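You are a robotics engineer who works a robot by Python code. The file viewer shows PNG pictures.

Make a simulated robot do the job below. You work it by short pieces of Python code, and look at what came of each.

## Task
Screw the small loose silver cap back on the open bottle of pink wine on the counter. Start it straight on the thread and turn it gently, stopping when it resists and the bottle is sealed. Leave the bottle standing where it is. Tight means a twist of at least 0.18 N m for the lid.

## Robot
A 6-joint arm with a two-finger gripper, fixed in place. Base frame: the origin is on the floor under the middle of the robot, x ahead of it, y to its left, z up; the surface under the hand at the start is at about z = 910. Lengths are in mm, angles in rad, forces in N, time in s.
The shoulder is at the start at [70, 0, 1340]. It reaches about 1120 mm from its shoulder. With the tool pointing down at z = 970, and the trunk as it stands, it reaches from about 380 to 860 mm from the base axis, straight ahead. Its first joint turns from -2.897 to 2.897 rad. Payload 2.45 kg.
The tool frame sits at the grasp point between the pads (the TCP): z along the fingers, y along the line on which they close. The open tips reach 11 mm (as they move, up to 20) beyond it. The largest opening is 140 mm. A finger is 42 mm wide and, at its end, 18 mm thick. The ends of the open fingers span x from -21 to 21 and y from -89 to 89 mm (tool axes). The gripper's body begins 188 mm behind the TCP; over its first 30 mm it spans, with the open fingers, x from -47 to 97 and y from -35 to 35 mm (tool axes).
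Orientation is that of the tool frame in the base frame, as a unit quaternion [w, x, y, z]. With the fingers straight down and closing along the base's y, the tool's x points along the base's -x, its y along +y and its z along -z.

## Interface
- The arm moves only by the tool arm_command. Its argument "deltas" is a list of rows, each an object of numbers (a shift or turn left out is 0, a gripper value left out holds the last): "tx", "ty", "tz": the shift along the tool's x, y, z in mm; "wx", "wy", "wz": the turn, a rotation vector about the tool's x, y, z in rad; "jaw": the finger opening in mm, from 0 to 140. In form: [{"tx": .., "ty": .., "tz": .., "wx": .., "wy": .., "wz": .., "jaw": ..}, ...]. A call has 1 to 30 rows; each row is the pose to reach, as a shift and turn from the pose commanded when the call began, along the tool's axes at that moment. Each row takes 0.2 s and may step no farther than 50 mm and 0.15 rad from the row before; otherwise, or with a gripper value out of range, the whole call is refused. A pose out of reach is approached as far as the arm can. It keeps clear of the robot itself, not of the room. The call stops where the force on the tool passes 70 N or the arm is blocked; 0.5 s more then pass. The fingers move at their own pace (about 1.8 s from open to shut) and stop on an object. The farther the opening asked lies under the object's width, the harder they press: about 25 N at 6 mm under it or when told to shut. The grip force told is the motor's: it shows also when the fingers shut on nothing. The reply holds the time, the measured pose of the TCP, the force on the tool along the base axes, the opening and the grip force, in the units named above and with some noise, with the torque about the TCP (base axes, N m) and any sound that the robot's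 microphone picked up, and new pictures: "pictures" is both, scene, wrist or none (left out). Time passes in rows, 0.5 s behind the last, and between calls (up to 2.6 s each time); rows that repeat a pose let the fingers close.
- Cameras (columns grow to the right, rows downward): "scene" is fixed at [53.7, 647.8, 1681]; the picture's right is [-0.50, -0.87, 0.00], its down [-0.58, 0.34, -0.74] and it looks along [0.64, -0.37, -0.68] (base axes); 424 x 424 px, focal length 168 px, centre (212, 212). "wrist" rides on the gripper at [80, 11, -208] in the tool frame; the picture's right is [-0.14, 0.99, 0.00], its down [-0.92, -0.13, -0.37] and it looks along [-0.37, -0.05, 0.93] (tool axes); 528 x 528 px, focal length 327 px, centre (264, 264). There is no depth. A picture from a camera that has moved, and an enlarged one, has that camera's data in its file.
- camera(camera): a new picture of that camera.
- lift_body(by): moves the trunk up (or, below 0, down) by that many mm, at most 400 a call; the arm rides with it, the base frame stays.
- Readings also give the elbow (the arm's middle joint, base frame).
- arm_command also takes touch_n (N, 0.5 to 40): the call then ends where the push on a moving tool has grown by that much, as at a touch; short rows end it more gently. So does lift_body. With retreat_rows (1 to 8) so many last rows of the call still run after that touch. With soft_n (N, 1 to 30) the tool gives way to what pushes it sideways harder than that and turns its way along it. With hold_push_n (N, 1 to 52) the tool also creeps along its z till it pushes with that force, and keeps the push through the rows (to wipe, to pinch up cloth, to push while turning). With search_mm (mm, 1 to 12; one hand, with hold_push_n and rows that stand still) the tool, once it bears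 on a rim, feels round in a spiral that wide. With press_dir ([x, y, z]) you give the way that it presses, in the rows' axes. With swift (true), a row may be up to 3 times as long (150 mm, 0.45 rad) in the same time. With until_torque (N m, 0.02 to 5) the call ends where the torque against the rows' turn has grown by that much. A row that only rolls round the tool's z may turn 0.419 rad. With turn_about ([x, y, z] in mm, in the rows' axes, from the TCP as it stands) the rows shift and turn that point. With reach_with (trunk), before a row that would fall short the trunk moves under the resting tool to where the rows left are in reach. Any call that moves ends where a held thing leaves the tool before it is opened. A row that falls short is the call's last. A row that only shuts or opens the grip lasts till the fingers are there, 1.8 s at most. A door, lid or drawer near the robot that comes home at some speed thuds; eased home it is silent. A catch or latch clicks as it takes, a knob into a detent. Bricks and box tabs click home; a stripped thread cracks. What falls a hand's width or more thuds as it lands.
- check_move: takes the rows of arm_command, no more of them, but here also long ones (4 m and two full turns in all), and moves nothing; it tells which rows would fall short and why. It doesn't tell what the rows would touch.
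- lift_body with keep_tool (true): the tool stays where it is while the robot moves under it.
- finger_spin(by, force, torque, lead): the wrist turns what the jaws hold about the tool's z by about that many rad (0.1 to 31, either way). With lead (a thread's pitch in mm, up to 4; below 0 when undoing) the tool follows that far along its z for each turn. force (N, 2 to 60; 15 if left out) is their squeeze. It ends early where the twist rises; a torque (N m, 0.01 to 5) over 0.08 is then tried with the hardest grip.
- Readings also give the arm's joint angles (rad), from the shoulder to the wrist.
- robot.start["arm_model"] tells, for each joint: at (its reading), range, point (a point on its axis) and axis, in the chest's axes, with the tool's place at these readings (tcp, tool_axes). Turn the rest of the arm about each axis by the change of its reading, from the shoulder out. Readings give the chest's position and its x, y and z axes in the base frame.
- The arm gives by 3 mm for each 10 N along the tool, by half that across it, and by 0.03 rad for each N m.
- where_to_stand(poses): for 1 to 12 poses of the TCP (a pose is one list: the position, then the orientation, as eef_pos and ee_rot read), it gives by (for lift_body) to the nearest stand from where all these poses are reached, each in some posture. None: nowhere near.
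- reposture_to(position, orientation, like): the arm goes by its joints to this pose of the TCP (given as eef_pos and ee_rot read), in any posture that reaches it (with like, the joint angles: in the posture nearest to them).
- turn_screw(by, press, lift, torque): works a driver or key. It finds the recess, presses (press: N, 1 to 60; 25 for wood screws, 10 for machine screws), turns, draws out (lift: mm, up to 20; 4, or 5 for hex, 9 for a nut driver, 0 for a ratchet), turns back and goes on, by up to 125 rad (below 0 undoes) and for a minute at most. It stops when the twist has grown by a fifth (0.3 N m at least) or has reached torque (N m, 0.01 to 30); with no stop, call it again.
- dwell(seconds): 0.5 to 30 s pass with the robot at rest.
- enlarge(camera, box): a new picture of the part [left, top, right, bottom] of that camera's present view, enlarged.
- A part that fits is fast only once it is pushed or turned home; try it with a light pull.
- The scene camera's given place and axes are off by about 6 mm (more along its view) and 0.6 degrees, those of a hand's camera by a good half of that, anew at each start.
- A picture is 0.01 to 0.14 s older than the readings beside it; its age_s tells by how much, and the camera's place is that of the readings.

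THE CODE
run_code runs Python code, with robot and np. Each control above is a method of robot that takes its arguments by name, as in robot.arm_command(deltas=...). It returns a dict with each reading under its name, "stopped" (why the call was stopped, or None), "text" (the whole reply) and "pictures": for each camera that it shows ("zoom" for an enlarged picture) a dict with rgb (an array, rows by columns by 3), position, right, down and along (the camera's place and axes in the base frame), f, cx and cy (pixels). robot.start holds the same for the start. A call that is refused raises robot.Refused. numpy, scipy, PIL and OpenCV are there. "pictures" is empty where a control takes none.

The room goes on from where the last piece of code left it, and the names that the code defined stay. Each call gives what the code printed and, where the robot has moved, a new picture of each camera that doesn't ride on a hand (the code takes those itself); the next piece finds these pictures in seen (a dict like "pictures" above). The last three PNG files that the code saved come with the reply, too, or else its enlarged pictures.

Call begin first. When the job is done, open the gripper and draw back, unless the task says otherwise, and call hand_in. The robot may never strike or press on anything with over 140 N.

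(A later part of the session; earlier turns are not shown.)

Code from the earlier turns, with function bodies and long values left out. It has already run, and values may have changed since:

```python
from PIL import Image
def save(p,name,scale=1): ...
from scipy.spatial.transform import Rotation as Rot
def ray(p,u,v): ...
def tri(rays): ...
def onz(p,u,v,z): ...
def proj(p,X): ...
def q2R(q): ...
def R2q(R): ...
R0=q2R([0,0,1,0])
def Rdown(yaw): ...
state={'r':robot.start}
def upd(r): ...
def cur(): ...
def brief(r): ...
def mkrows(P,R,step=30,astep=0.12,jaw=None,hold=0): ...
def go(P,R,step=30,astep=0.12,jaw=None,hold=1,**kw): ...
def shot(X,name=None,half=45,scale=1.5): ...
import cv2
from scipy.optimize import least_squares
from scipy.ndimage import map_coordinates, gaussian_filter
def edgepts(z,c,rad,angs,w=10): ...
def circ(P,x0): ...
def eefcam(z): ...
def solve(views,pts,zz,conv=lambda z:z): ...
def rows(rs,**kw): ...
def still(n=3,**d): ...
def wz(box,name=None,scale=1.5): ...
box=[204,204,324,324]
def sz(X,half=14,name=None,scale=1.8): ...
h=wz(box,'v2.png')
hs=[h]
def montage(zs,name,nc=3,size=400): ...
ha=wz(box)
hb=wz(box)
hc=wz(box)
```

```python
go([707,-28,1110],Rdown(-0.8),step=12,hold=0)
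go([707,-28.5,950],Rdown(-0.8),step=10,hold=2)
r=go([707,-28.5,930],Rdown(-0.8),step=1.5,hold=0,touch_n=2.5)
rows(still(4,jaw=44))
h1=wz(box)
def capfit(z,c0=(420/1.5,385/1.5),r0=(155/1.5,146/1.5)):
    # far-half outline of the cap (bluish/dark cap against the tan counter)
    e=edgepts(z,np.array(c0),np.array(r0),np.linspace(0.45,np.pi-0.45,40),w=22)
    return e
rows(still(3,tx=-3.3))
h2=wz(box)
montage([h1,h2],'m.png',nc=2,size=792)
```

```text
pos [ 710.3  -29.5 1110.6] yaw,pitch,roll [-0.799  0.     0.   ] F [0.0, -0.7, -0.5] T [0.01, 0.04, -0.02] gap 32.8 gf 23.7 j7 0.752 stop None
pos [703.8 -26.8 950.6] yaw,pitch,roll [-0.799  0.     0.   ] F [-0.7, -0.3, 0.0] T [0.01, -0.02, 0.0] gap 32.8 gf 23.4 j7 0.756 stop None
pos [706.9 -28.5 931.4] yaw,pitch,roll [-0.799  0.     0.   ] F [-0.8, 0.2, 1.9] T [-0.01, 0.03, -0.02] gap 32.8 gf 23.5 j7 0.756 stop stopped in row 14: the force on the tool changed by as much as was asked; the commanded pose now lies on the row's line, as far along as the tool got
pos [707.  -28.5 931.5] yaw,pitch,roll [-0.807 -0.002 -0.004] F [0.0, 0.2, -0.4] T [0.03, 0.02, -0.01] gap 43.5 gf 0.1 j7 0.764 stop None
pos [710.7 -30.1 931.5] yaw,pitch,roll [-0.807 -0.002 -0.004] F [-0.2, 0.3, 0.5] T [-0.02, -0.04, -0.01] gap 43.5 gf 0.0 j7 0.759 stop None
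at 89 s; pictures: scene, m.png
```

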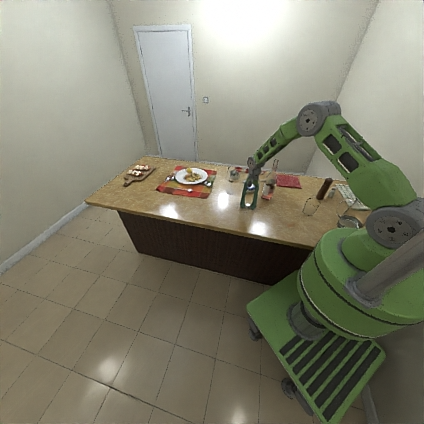

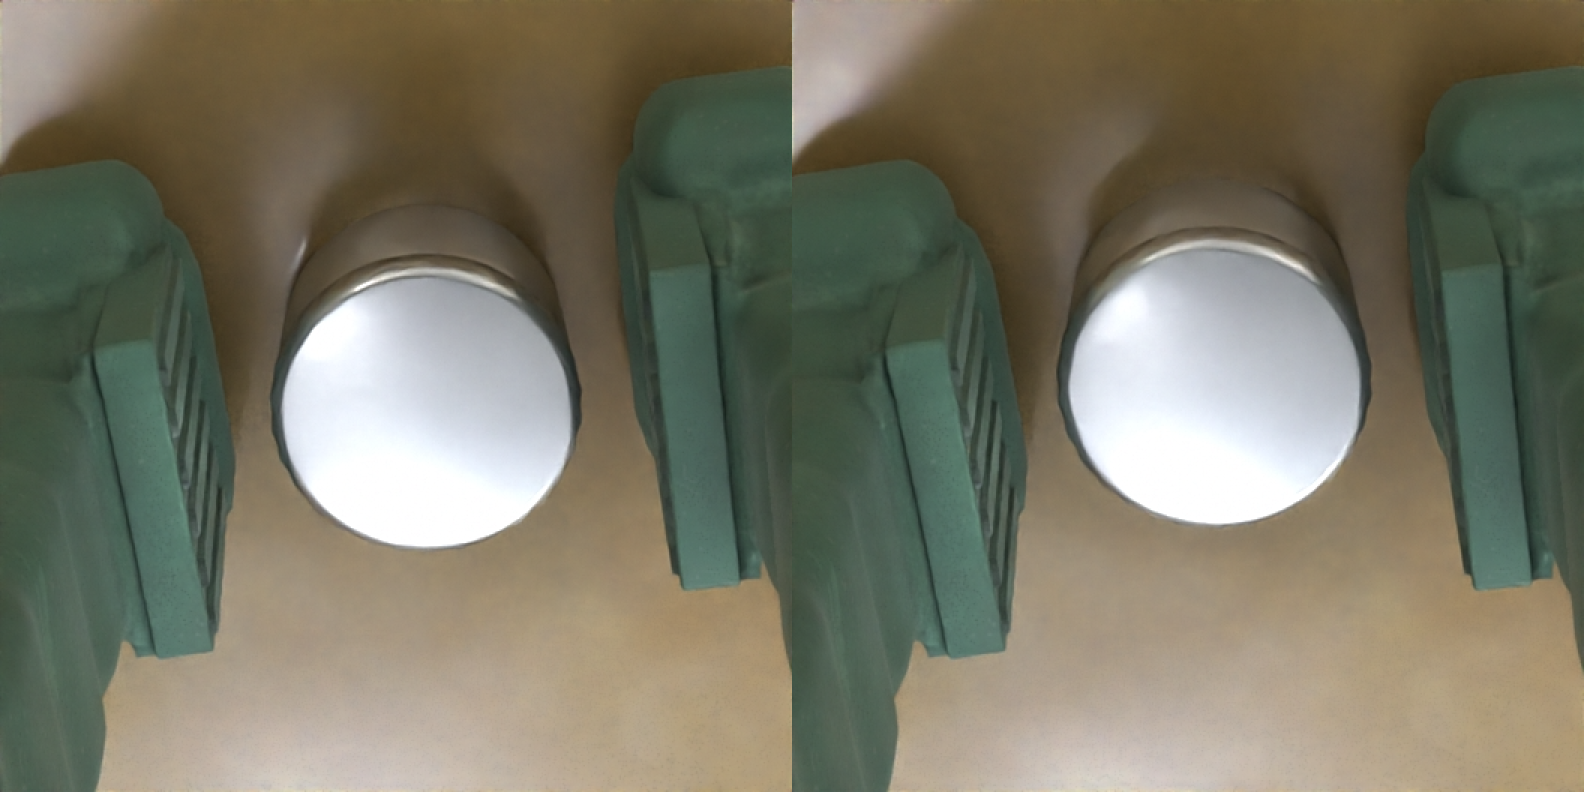

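```python
def roll(a,hold=2,step=0.14,**kw):
    n=int(np.ceil(abs(a)/step))
    return rows([dict(wz=a*i/n) for i in range(1,n+1)]+still(hold,wz=a),**kw)
def topfit(z):
    im=z['rgb'].astype(float)
    m=((im[...,2]>im[...,0]*0.97)&(im.sum(2)>330)&(im[...,0]>im[...,1]*0.9)).astype(np.uint8)
    n,l,st,ce=cv2.connectedComponentsWithStats(m)
    k=l[int(385/1.5),int(422/1.5)]
    c=max(cv2.findContours((l==k).astype(np.uint8),cv2.RETR_EXTERNAL,cv2.CHAIN_APPROX_NONE)[0],key=len)
    e=cv2.fitEllipse(c); return np.array([*e[0],*e[1]])*1.5
rows(still(3,tz=-0.8))
L=[wz(box)]
roll(-np.pi/2); L.append(wz(box))
roll(np.pi); L.append(wz(box))
roll(-np.pi/2); L.append(wz(box))
for z in [h1,h2]+L: print(topfit(z))
montage(L,'m.png',nc=2,size=528)
```

```text
pos [709.8 -30.8 933. ] yaw,pitch,roll [-0.807 -0.002 -0.004] F [0.3, 0.2, 0.0] T [0.0, -0.02, 0.01] gap 43.5 gf 0.0 j7 0.761 stop None
pos [710.2 -30.6 933.3] yaw,pitch,roll [ 0.769 -0.001  0.002] F [0.7, -0.2, 1.1] T [0.0, 0.01, -0.01] gap 43.5 gf 0.1 j7 -0.824 stop None
pos [710.4 -30.4 933.5] yaw,pitch,roll [-2.371 -0.    -0.004] F [-0.7, 0.7, 0.3] T [-0.03, -0.02, 0.0] gap 43.5 gf 0.1 j7 2.318 stop None
pos [710.6 -30.7 933.6] yaw,pitch,roll [-0.804 -0.001  0.003] F [-0.8, -0.5, -0.7] T [-0.02, -0.01, -0.06] gap 43.5 gf 0.0 j7 0.757 stop None
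[426.052 411.087 274.613 289.894]
[422.548 385.26  279.653 291.746]
[421.398 375.751 277.86  290.605]
[424.605 383.584 274.121 289.475]
[444.384 350.949 210.116 277.031]
[425.626 369.505 277.828 289.913]
at 100 s; pictures: scene, m.png
```

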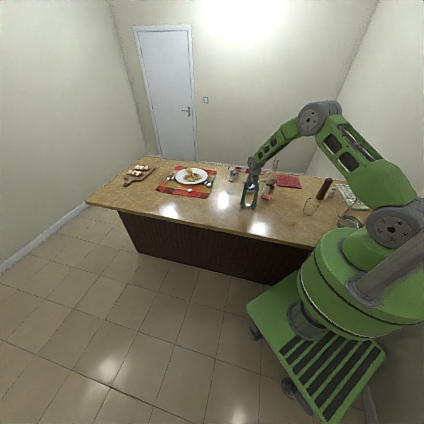

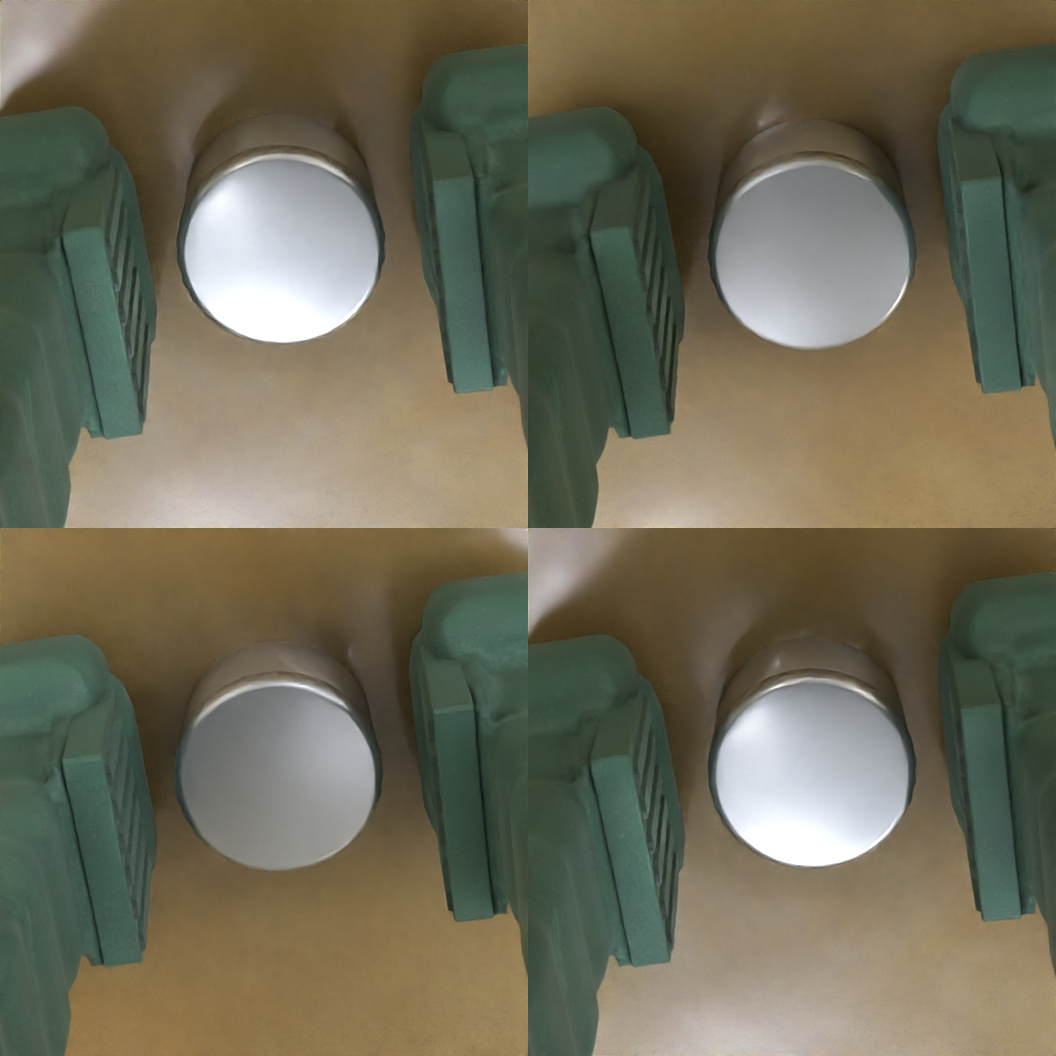

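```python
rows(still(3,tz=0.8))
rows(still(4,jaw=25.5))
L=[wz(box)]
for i in range(3):
    rows(still(3,tz=-2.5))
L.append(wz(box))
rows([dict(tz=-2.5*i) for i in range(1,13)]+still(1,tz=-30))
L.append(wz(box))
rows([dict(tz=-10*i) for i in range(1,29)]+still(2,tz=-280))
L.append(wz(box))
for z in L: print(topfit(z))
held_ref=L[-1]
montage(L,'m.png',nc=2,size=528)
```

```text
pos [709.4 -32.  932. ] yaw,pitch,roll [-0.806 -0.002  0.001] F [0.3, -0.7, 0.3] T [0.01, 0.05, -0.01] gap 43.5 gf 0.1 j7 0.761 stop None
pos [709.5 -32.  932. ] yaw,pitch,roll [-0.806 -0.002  0.001] F [-0.2, -0.6, -0.3] T [-0.01, -0.01, -0.02] gap 32.9 gf 24.3 j7 0.761 stop None
pos [708.7 -30.8 934.5] yaw,pitch,roll [-0.806 -0.002  0.001] F [-0.3, 0.9, 0.0] T [-0.02, -0.01, -0.01] gap 32.9 gf 23.9 j7 0.761 stop None
pos [709.1 -29.7 937.5] yaw,pitch,roll [-0.806 -0.002  0.001] F [0.2, 0.0, -0.5] T [-0.04, 0.0, 0.0] gap 32.9 gf 24.5 j7 0.761 stop None
pos [711.  -30.4 938.9] yaw,pitch,roll [-0.806 -0.002  0.001] F [-0.2, 0.2, -0.2] T [-0.01, 0.02, -0.02] gap 32.9 gf 23.7 j7 0.761 stop None
pos [710.3 -31.9 969.2] yaw,pitch,roll [-0.806 -0.004 -0.   ] F [0.4, 0.9, 0.3] T [0.0, 0.01, 0.02] gap 32.9 gf 24.5 j7 0.761 stop None
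pos [ 711.3  -31.8 1247.7] yaw,pitch,roll [-0.806 -0.002  0.001] F [0.0, -0.9, -0.1] T [0.03, -0.02, 0.01] gap 32.9 gf 24.1 j7 0.759 stop None
[420.388 374.163 279.44  288.247]
[420.348 374.522 278.998 287.496]
[420.23  374.085 280.109 288.45 ]
[420.147 374.6   281.081 287.965]
at 114 s; pictures: scene, m.png
```

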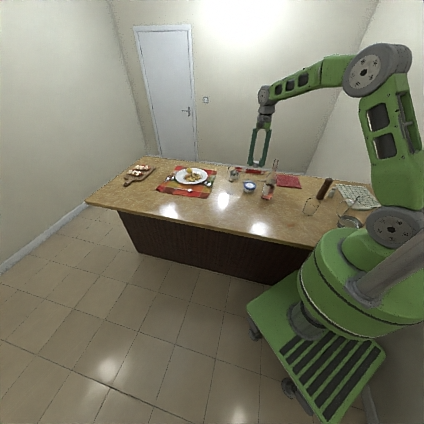

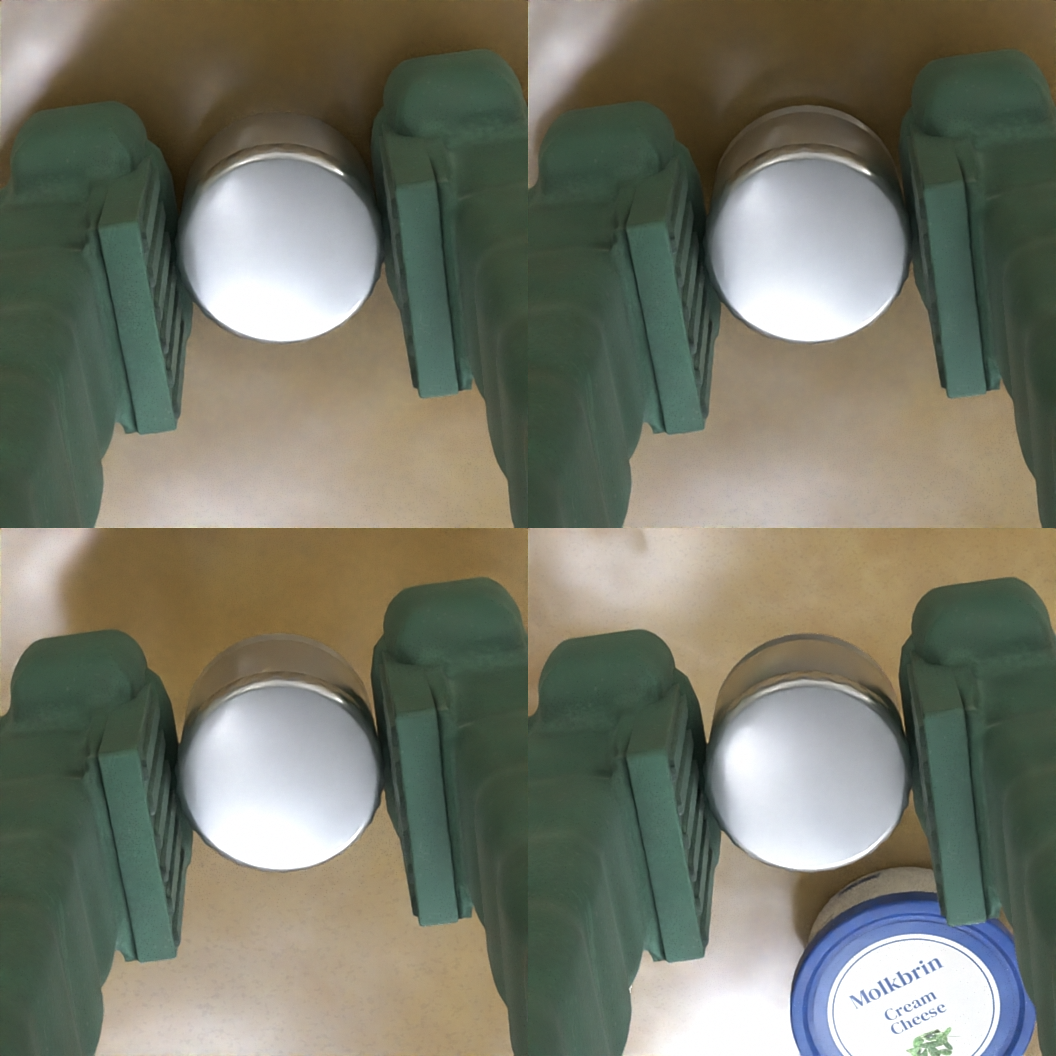

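```python
cmd={'p':np.array([710.2,-31.1,1249.3]),'R':Rot.from_euler('ZYX',[-0.806,-0.002,0.001])*R0,'yaw':-0.806}
def goc(P,yaw=None,step=10,astep=0.14,hold=2,jaw=None,**kw):
    if yaw is None: yaw=cmd['yaw']
    Rc=cmd['R']; R=Rdown(yaw)
    dp=Rc.inv().apply(np.array(P,float)-cmd['p'])
    dy=yaw-cmd['yaw']
    assert abs(dy)<3.1
    w=(Rc.inv()*R).as_rotvec()
    n=max(1,int(np.ceil(max(np.linalg.norm(dp)/step,np.linalg.norm(w)/astep))))
    rs=[]
    for i in list(range(1,n+1))+[n]*hold:
        s=i/n; d=dict(zip(['tx','ty','tz','wx','wy','wz'],map(float,np.r_[dp*s,w*s])))
        if jaw is not None: d['jaw']=jaw
        rs.append(d)
    r=rows(rs,**kw)
    cmd.update(p=np.array(P,float),R=R,yaw=yaw)
    return r
goc([710.2,-31.1,1280])
goc([730.6,-232,1280],step=10)
goc([730.6,-232,1262],step=5)
box2=[204,170,324,290]
a1=wz(box2,'v0.png')
s=sz([730.6,-232,1225],12,'v1.png')
```

```text
pos [ 710.7  -31.3 1281.5] yaw,pitch,roll [-0.807  0.004  0.   ] F [0.7, -0.6, 0.3] T [-0.01, 0.02, 0.0] gap 32.9 gf 24.1 j7 0.756 stop None
pos [ 731.1 -233.4 1281.4] yaw,pitch,roll [-0.807  0.002 -0.001] F [-0.4, 0.1, -0.6] T [0.02, -0.02, -0.01] gap 32.9 gf 24.0 j7 0.468 stop None
pos [ 732.5 -231.6 1260.2] yaw,pitch,roll [-0.807  0.004  0.   ] F [0.6, 0.1, 0.5] T [0.0, 0.01, -0.01] gap 32.9 gf 24.1 j7 0.469 stop None
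at 121 s; pictures: scene, v0.png, v1.png
```

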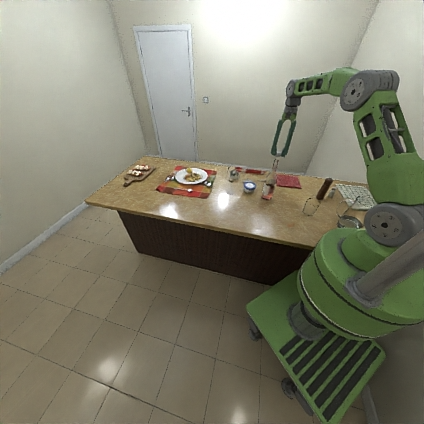

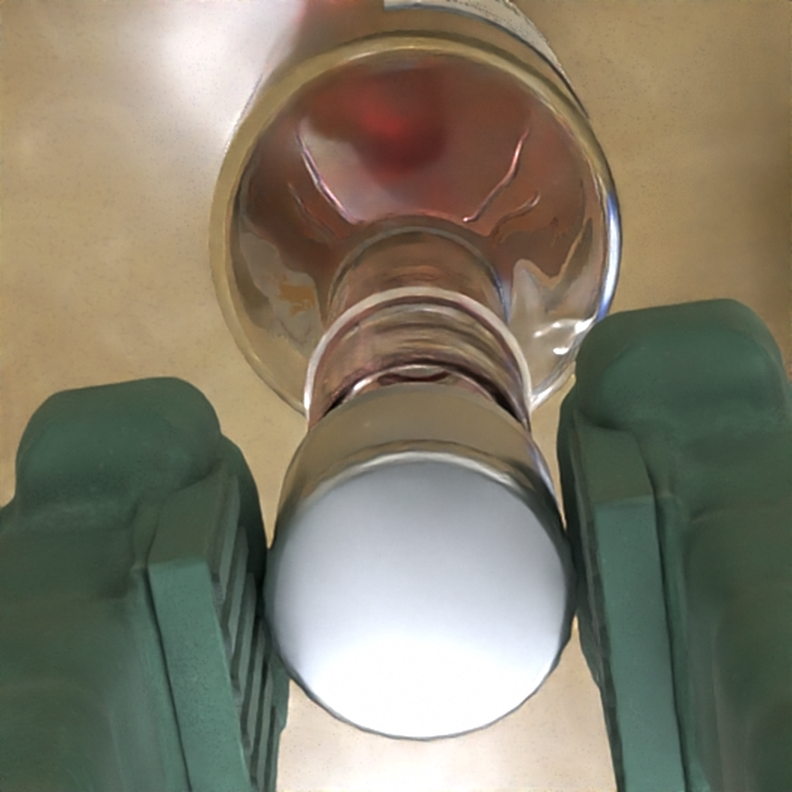

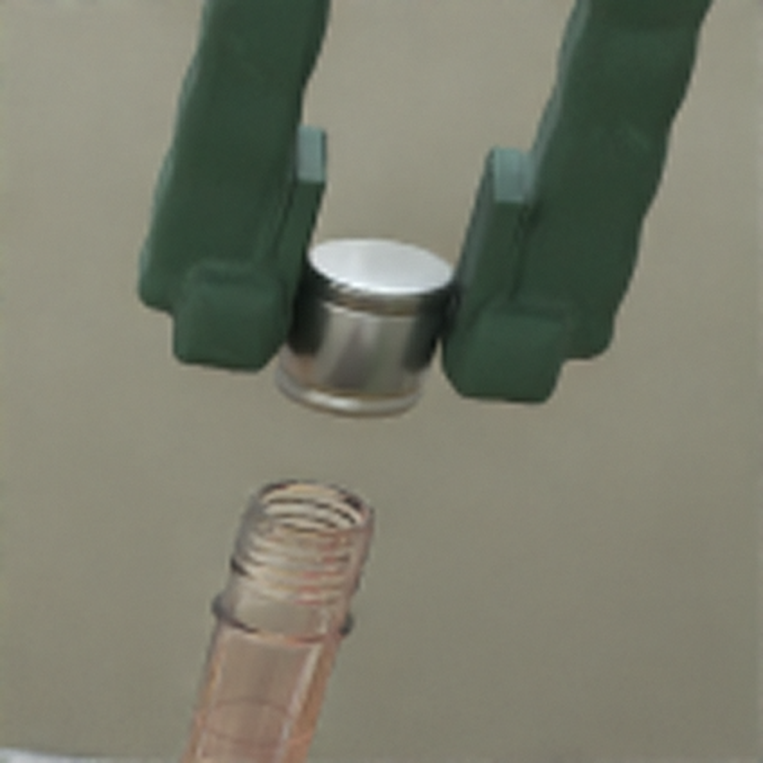

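```python
goc([730.6,-232,1262],yaw=0.765,hold=3); a2=wz(box2,'v0.png')
goc([730.6,-232,1262],yaw=2.335,hold=3); a3=wz(box2,'v1.png')
def ringfit(z,c0=(418/1.5,400/1.5),r0=109/1.5,w=12):
    g=gaussian_filter(z['rgb'].astype(float).sum(2),1.0)
    pts=[]
    for a in np.linspace(-np.pi+0.12,-0.12,60):
        d=np.array([np.cos(a),np.sin(a)]); t=np.arange(r0-w,r0+w,0.25)
        P=np.array(c0)[None]+t[:,None]*d
        v=map_coordinates(g,[P[:,1],P[:,0]],order=1)
        pts.append(P[np.argmax(v)])
    P=np.array(pts)
    f=least_squares(lambda x:np.hypot(P[:,0]-x[0],(P[:,1]-x[1])/0.955)-x[2],[*c0,r0],loss='cauchy',f_scale=0.5)
    return f.x*1.5,np.median(np.abs(f.fun))
for z in (a1,a2,a3): print(ringfit(z))
print(state['r']['text'])
```

```text
pos [ 730.1 -231.1 1261.7] yaw,pitch,roll [0.767 0.005 0.004] F [0.0, 0.6, 0.2] T [0.0, -0.01, 0.01] gap 32.9 gf 24.5 j7 -1.103 stop None
pos [ 731.6 -231.8 1262.4] yaw,pitch,roll [ 2.336 -0.005  0.004] F [0.3, -0.5, -0.2] T [0.02, 0.03, -0.01] gap 32.9 gf 24.4 j7 -2.672 stop None
(array([417.663, 395.827, 110.785]), np.float64(0.43817045111223507))
(array([412.164, 392.039, 109.893]), np.float64(0.38117080690688))
(array([415.696, 421.227, 118.811]), np.float64(2.417335200767205))
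clock: 127.1
eef_pos: [731.6, -231.8, 1262.4]
ee_rot: [0.001, 0.92, -0.392, -0.003]
contact_force: [0.3, -0.5, -0.2]
mean force: [0.08, -0.04, -0.02]
ft_torque: [0.02, 0.03, -0.01]
finger_gap: 32.9
finger_force: 24.4
joint angles: [0.337, 0.766, 0.0, 0.984, -0.002, 1.395, -2.672]
elbow: [369.1, -104.9, 1613.0]
joints allow a turn about the tool's z of: [5.585, -0.349]
trunk travel left (down, up): [-150.0, 80.0]
chest position: [39.9, -0.3, 1339.4]
chest axes: [[1.0, 0.0, 0.0], [0.0, 1.0, 0.0], [0.0, 0.0, 1.0]]
at 127 s; pictures: scene, v0.png, v1.png
```

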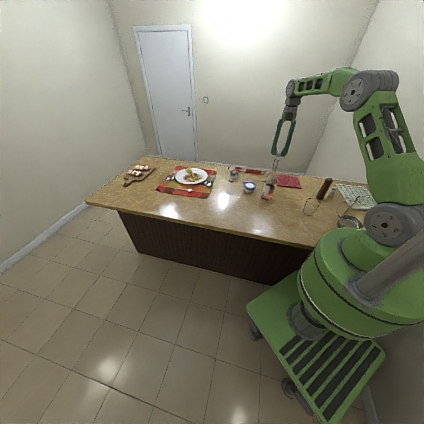

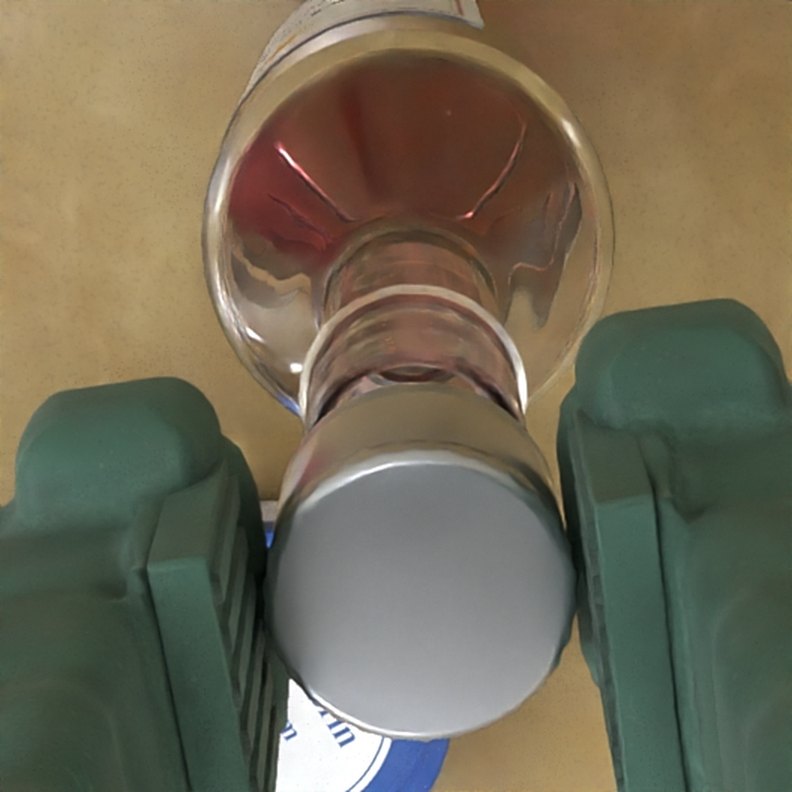

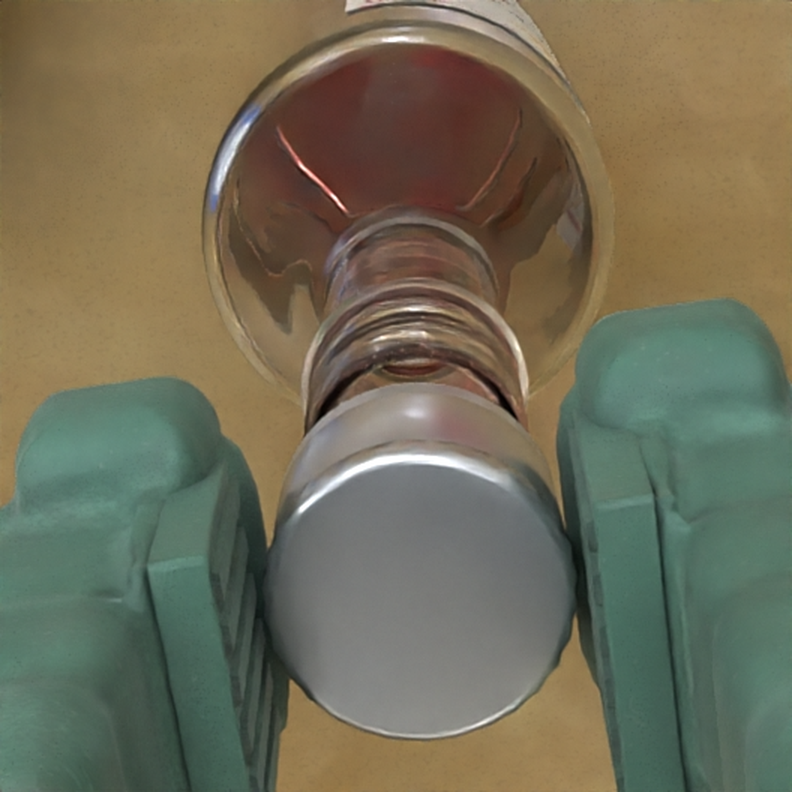

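```python
P=cmd['p']+cmd['R'].apply([0.7,-0.1,0]); print(P)
goc([P[0],P[1],1244],step=3,hold=3)
a4=wz(box2,'v0.png'); s0=sz([730.6,-232,1225],12,'v1.png')
```

```text
[ 731.157 -232.436 1262.   ]
pos [ 732.7 -232.7 1243.9] yaw,pitch,roll [ 2.336 -0.005  0.004] F [-0.7, 0.4, -1.0] T [-0.06, 0.04, 0.03] gap 32.9 gf 23.8 j7 -2.67 stop None
at 129 s; pictures: scene, v0.png, v1.png
```

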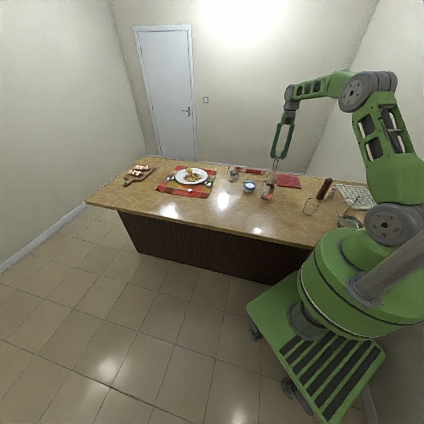

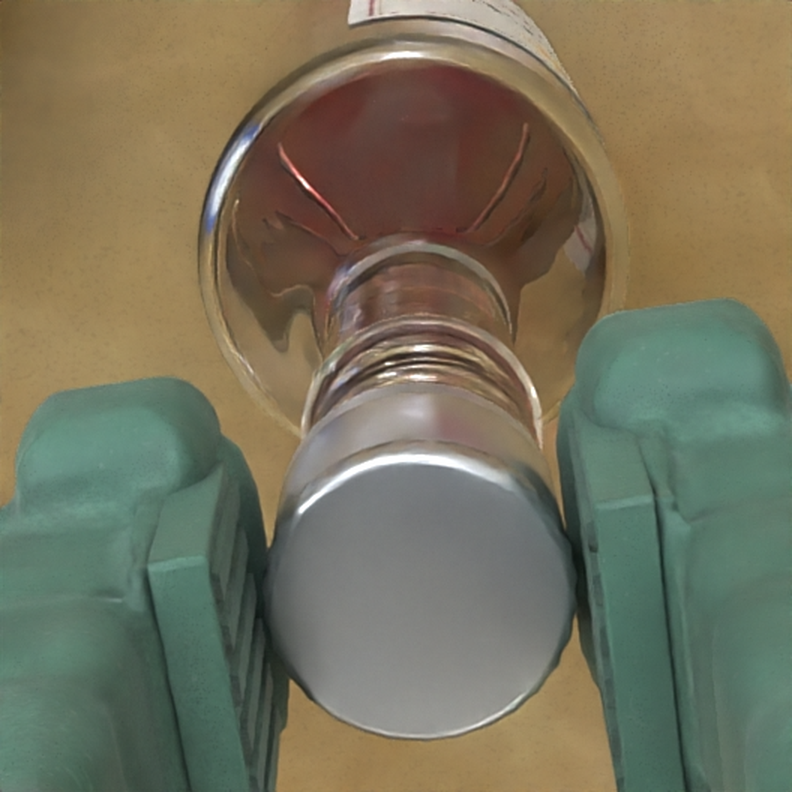

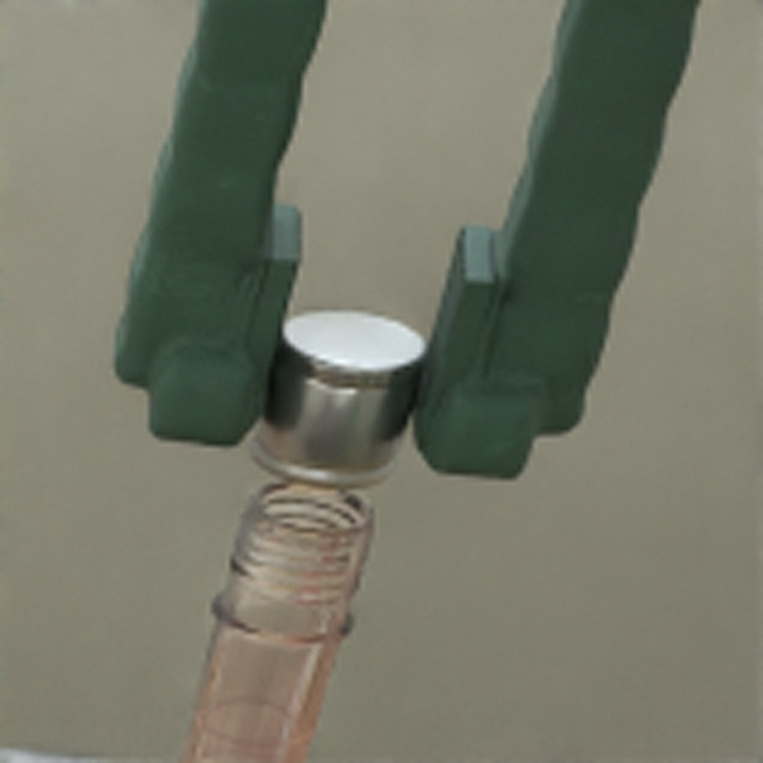

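```python
P=cmd['p']+cmd['R'].apply([0,0.4,0])
goc([P[0],P[1],1235],step=3,hold=3)
a4=wz(box2); s0=sz([730.6,-232,1225],12)
r=rows([dict(tz=1.0*i) for i in range(1,26)],touch_n=2.5)
print(r['text'])
a5=wz(box2); s1=sz([730.6,-232,1225],12)
montage([a4,s0,a5,s1],'m.png',nc=2,size=650)
```

```text
pos [ 731.5 -232.  1235.4] yaw,pitch,roll [ 2.336 -0.005  0.004] F [0.6, -0.3, 0.0] T [-0.01, -0.02, -0.01] gap 32.9 gf 24.8 j7 -2.672 stop None
pos [ 732.1 -233.5 1230.1] yaw,pitch,roll [ 2.336 -0.005  0.004] F [-0.1, 0.8, 1.0] T [0.01, -0.01, 0.0] gap 32.9 gf 24.8 j7 -2.672 stop stopped in row 7: the force on the tool changed by as much as was asked; the commanded pose now lies on the row's line, as far along as the tool got
clock: 132.7
eef_pos: [732.1, -233.5, 1230.1]
ee_rot: [0.001, 0.92, -0.392, -0.003]
contact_force: [-0.1, 0.8, 1.0]
ft_torque: [0.01, -0.01, 0.0]
finger_gap: 32.9
finger_force: 24.8
joint angles: [0.337, 0.782, 0.0, 1.042, -0.002, 1.323, -2.672]
elbow: [371.7, -105.6, 1609.1]
joints allow a turn about the tool's z of: [5.585, -0.349]
trunk travel left (down, up): [-150.0, 80.0]
chest position: [39.8, -0.3, 1339.4]
chest axes: [[1.0, 0.0, 0.0], [0.0, 1.0, 0.0], [0.0, 0.0, 1.0]]
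stopped in row 7: the force on the tool changed by as much as was asked; the commanded pose now lies on the row's line, as far along as the tool got
at 133 s; pictures: scene, m.png
```

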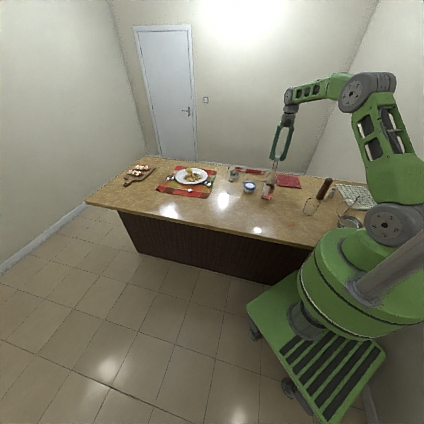

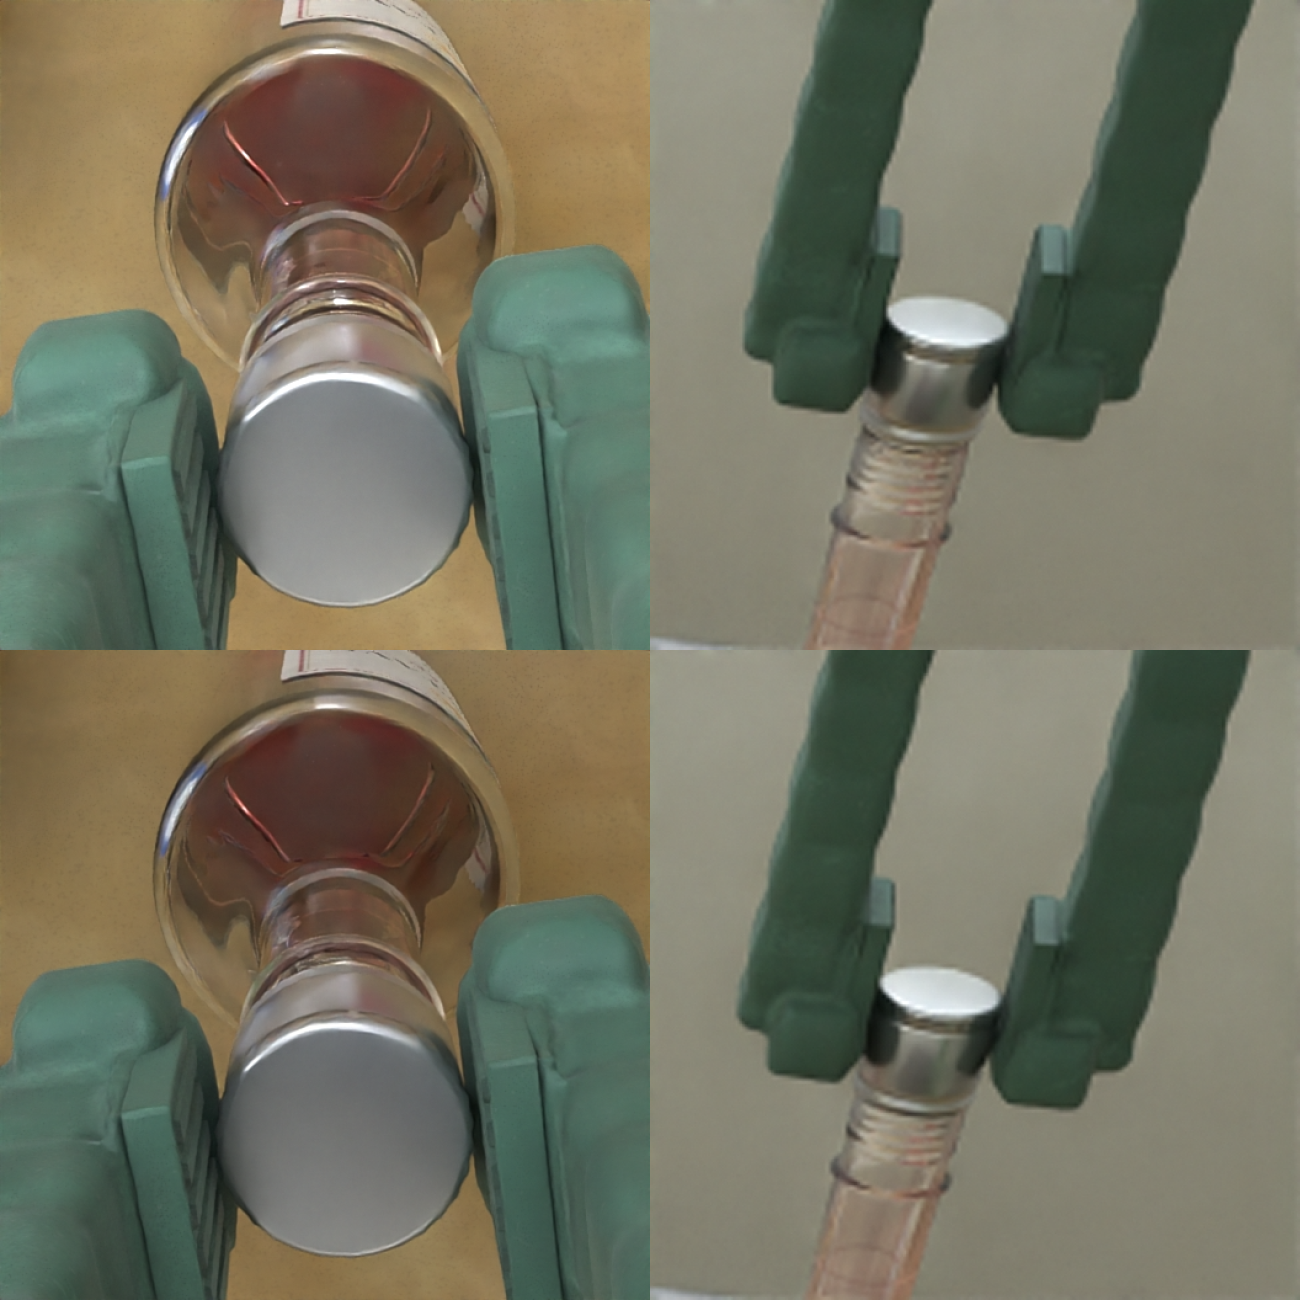

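```python
def ft(n=8):
    F=[];T=[]
    for i in range(n):
        r=upd(robot.dwell(seconds=0.5)); F.append(r['mean force']);T.append(r['ft_torque'])
    F=np.mean(F,0);T=np.mean(T,0); R=cur()[1]
    print('F',F,'T',T,'| tool F',R.inv().apply(F),'T',R.inv().apply(T),'pos',r['eef_pos']); return F,T
ft(4)
r=rows([dict(tz=0.5*i) for i in range(1,21)],touch_n=5)
ft(8)
a5=wz(box2); s1=sz([730.6,-232,1225],12)
montage([a5,s1],'m.png',nc=2,size=792)
```

```text
F [ 0.265  0.028 -0.005] T [-0.    0.    0.02] | tool F [ 0.164 -0.21   0.003] T [-0.    0.   -0.02] pos [732.1, -233.5, 1230.1]
pos [ 731.6 -233.5 1229.6] yaw,pitch,roll [ 2.336 -0.005  0.004] F [-0.3, 0.6, -0.2] T [-0.01, -0.02, 0.02] gap 32.9 gf 24.2 j7 -2.672 stop stopped in row 7: the force on the tool changed by as much as was asked; the commanded pose now lies on the row's line, as far along as the tool got
F [ 0.119  0.018 -0.071] T [-0.006  0.001 -0.006] | tool F [ 0.07  -0.098  0.071] T [-0.005  0.004  0.006] pos [731.6, -233.6, 1229.8]
at 141 s; pictures: scene, m.png
```

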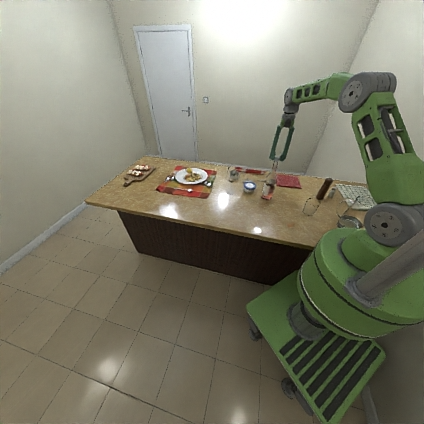

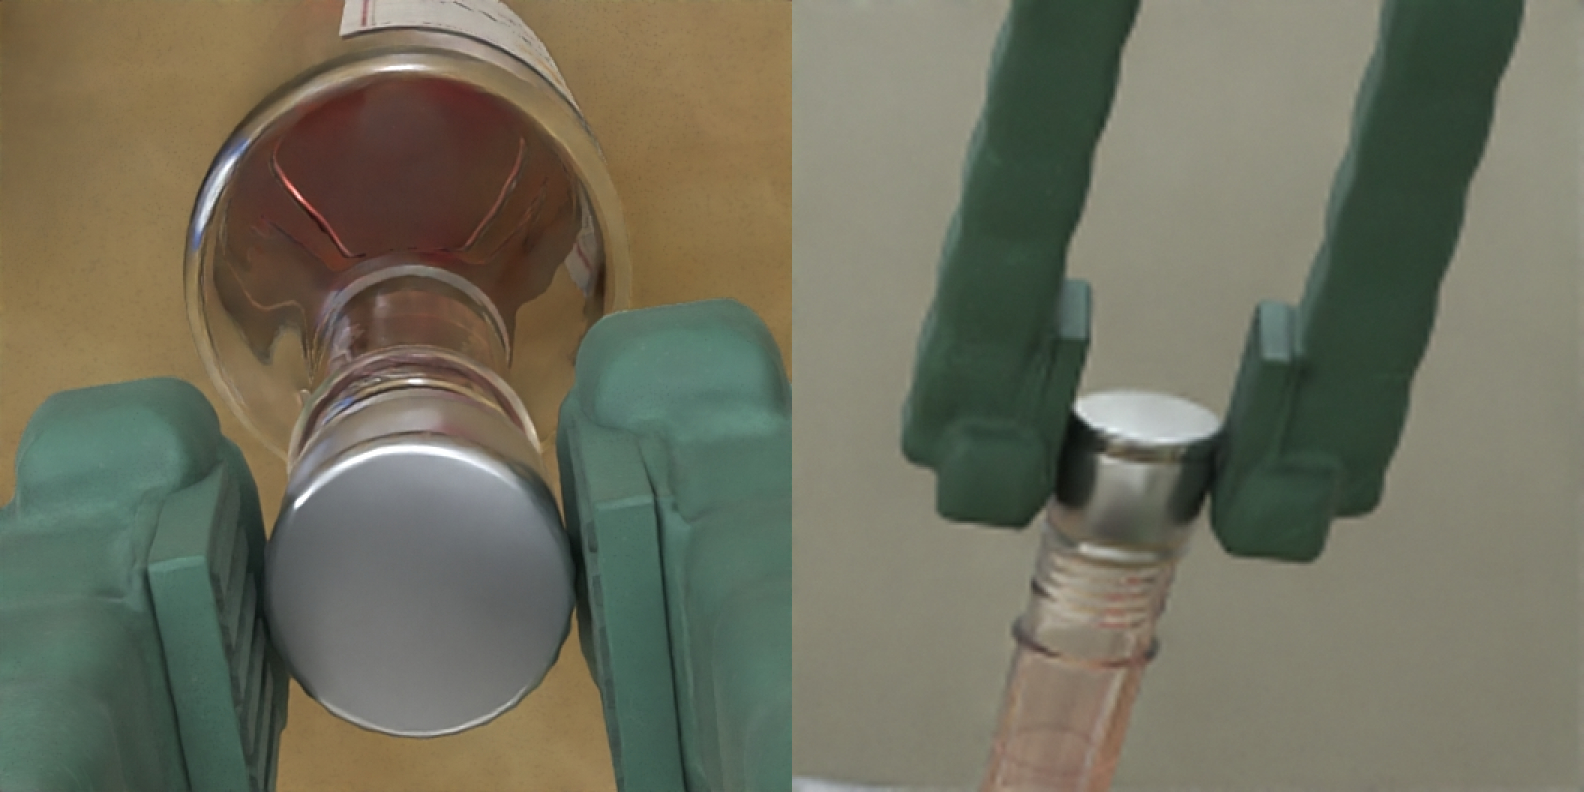

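```python
rows(still(3,tx=-0.9))
ft(3)
a6=wz(box2); s2=sz([730.6,-232,1225],12)
r=rows([dict(tz=0.5*i) for i in range(1,21)],touch_n=2.5)
ft(3)
a7=wz(box2); s3=sz([730.6,-232,1225],12)
montage([a6,s2,a7,s3],'m.png',nc=2,size=792)
```

```text
pos [ 730.2 -230.6 1228.6] yaw,pitch,roll [ 2.336 -0.005  0.004] F [0.1, -0.2, -0.6] T [0.02, 0.01, 0.0] gap 32.9 gf 23.9 j7 -2.672 stop None
F [ 0.16   0.11  -0.167] T [-0.02   0.     0.033] | tool F [ 0.032 -0.192  0.166] T [-0.014  0.015 -0.033] pos [730.2, -230.6, 1228.5]
pos [ 730.6 -231.1 1218.9] yaw,pitch,roll [ 2.336 -0.005  0.004] F [-0.2, -0.1, 0.8] T [-0.02, 0.01, 0.0] gap 32.9 gf 24.3 j7 -2.67 stop None
F [ 0.123  0.13  -0.053] T [-0.013  0.007 -0.017] | tool F [-0.008 -0.179  0.053] T [-0.014  0.005  0.017] pos [730.5, -231.0, 1218.9]
at 149 s; pictures: scene, m.png
```

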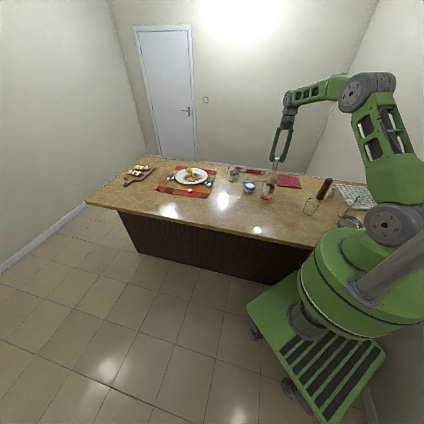

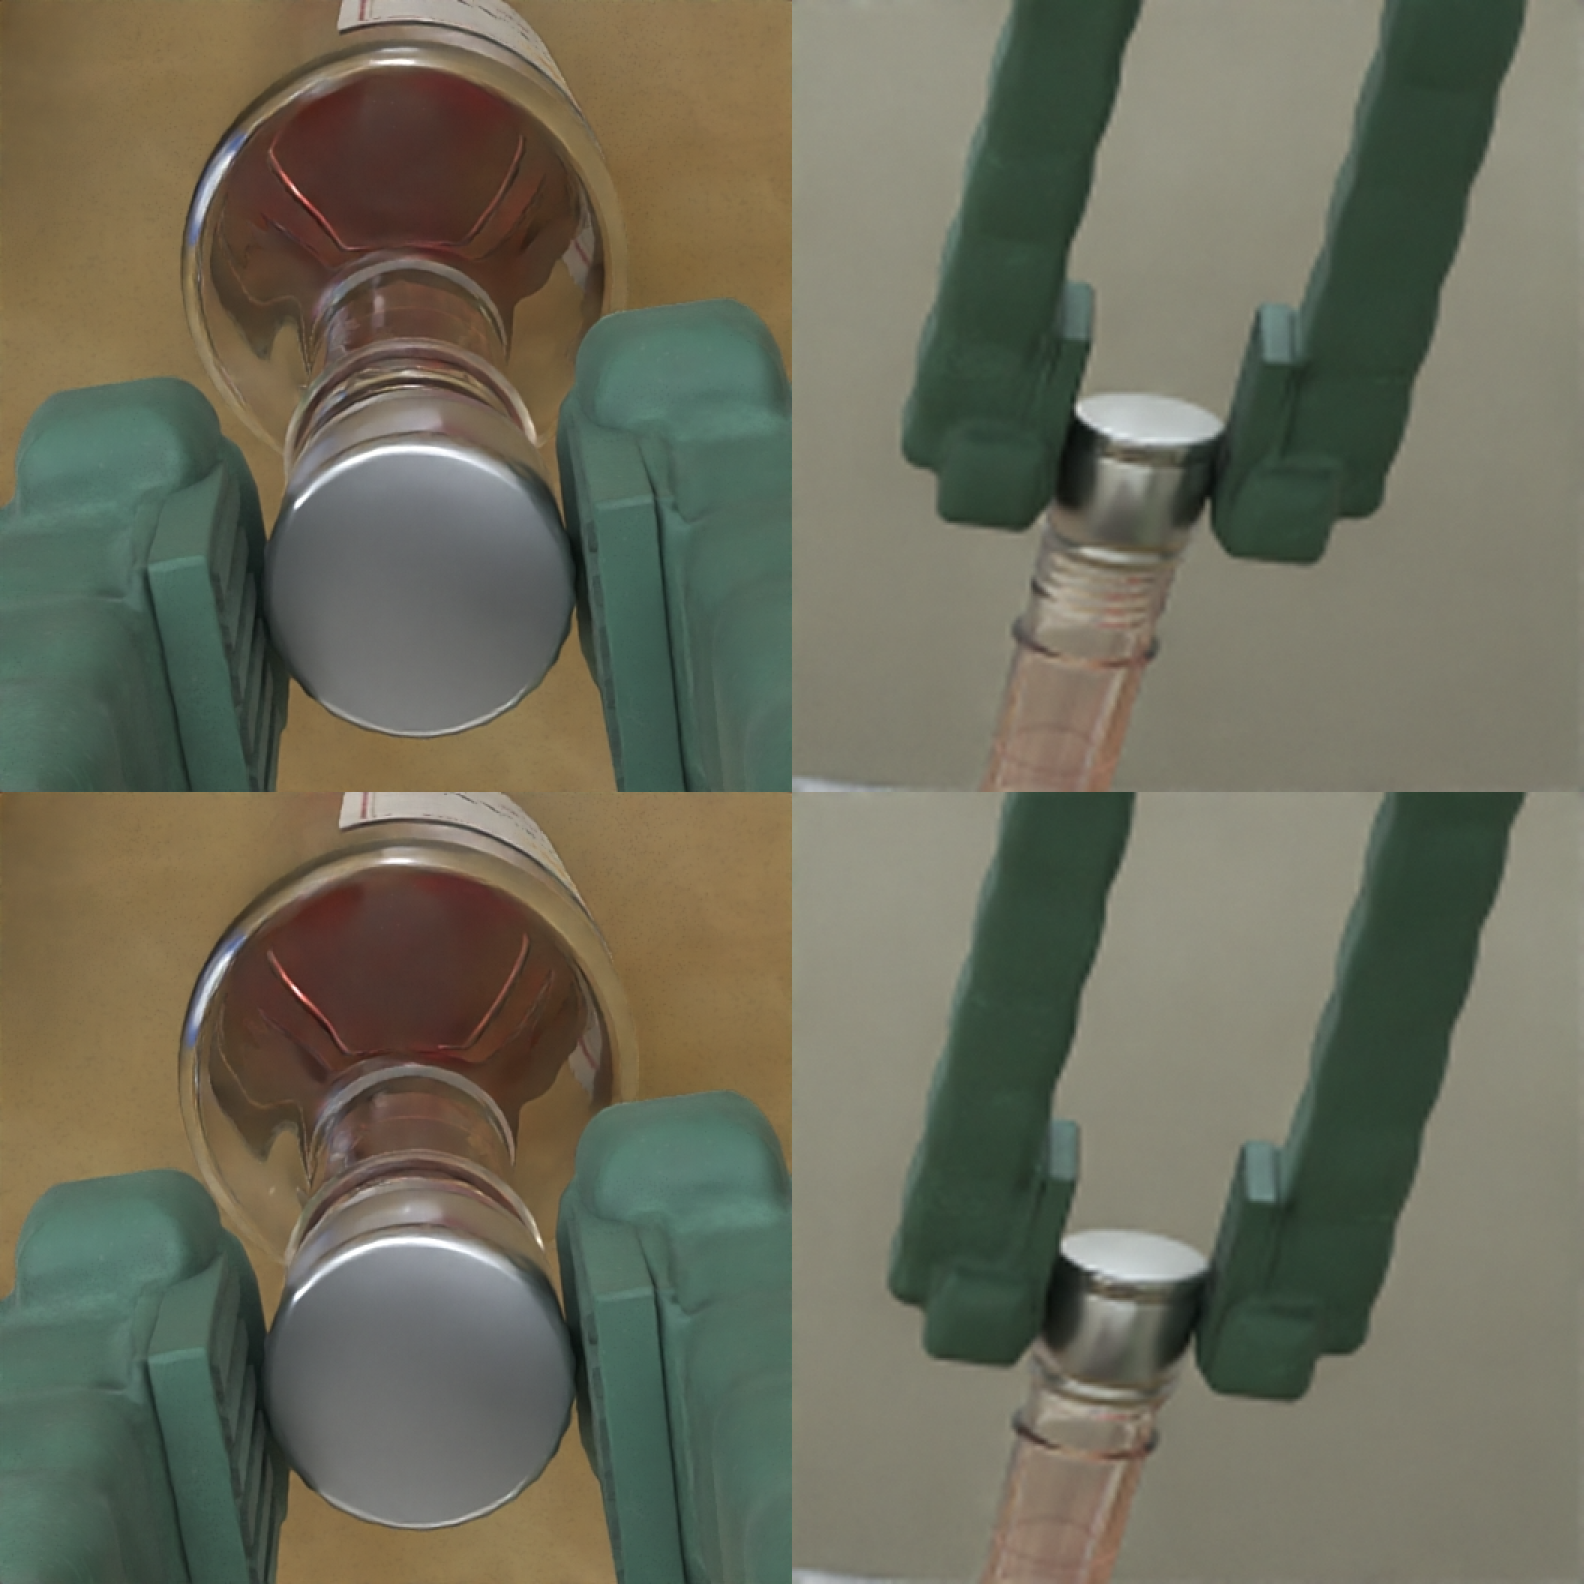

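```python
r=rows([dict(tz=0.5*i) for i in range(1,29)],touch_n=2.5)
ft(3)
a8=wz(box2); s4=sz([730.6,-232,1225],12)
montage([a8,s4],'m.png',nc=2,size=792)
print(r['text'])
```

```text
pos [ 730.1 -231.8 1211.8] yaw,pitch,roll [ 2.336 -0.004  0.006] F [0.5, 1.2, 0.6] T [-0.06, 0.04, -0.01] gap 32.9 gf 24.4 j7 -2.67 stop stopped in row 15: the force on the tool changed by as much as was asked; the commanded pose now lies on the row's line, as far along as the tool got
F [-0.667  0.52  -0.03 ] T [-0.103  0.077 -0.03 ] | tool F [-0.836  0.124  0.034] T [-0.127  0.022  0.031] pos [730.1, -231.9, 1211.8]
clock: 152.1
eef_pos: [730.1, -231.8, 1211.8]
ee_rot: [0.002, 0.92, -0.392, -0.003]
contact_force: [0.5, 1.2, 0.6]
ft_torque: [-0.06, 0.04, -0.01]
finger_gap: 32.9
finger_force: 24.4
joint angles: [0.335, 0.787, 0.0, 1.079, -0.003, 1.281, -2.67]
elbow: [375.6, -107.2, 1606.5]
joints allow a turn about the tool's z of: [5.585, -0.349]
trunk travel left (down, up): [-150.0, 80.0]
chest position: [39.7, -0.2, 1339.4]
chest axes: [[1.0, 0.0, 0.0], [0.0, 1.0, -0.0001], [0.0, 0.0001, 1.0]]
stopped in row 15: the force on the tool changed by as much as was asked; the commanded pose now lies on the row's line, as far along as the tool got
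at 154 s; pictures: scene, m.png
```

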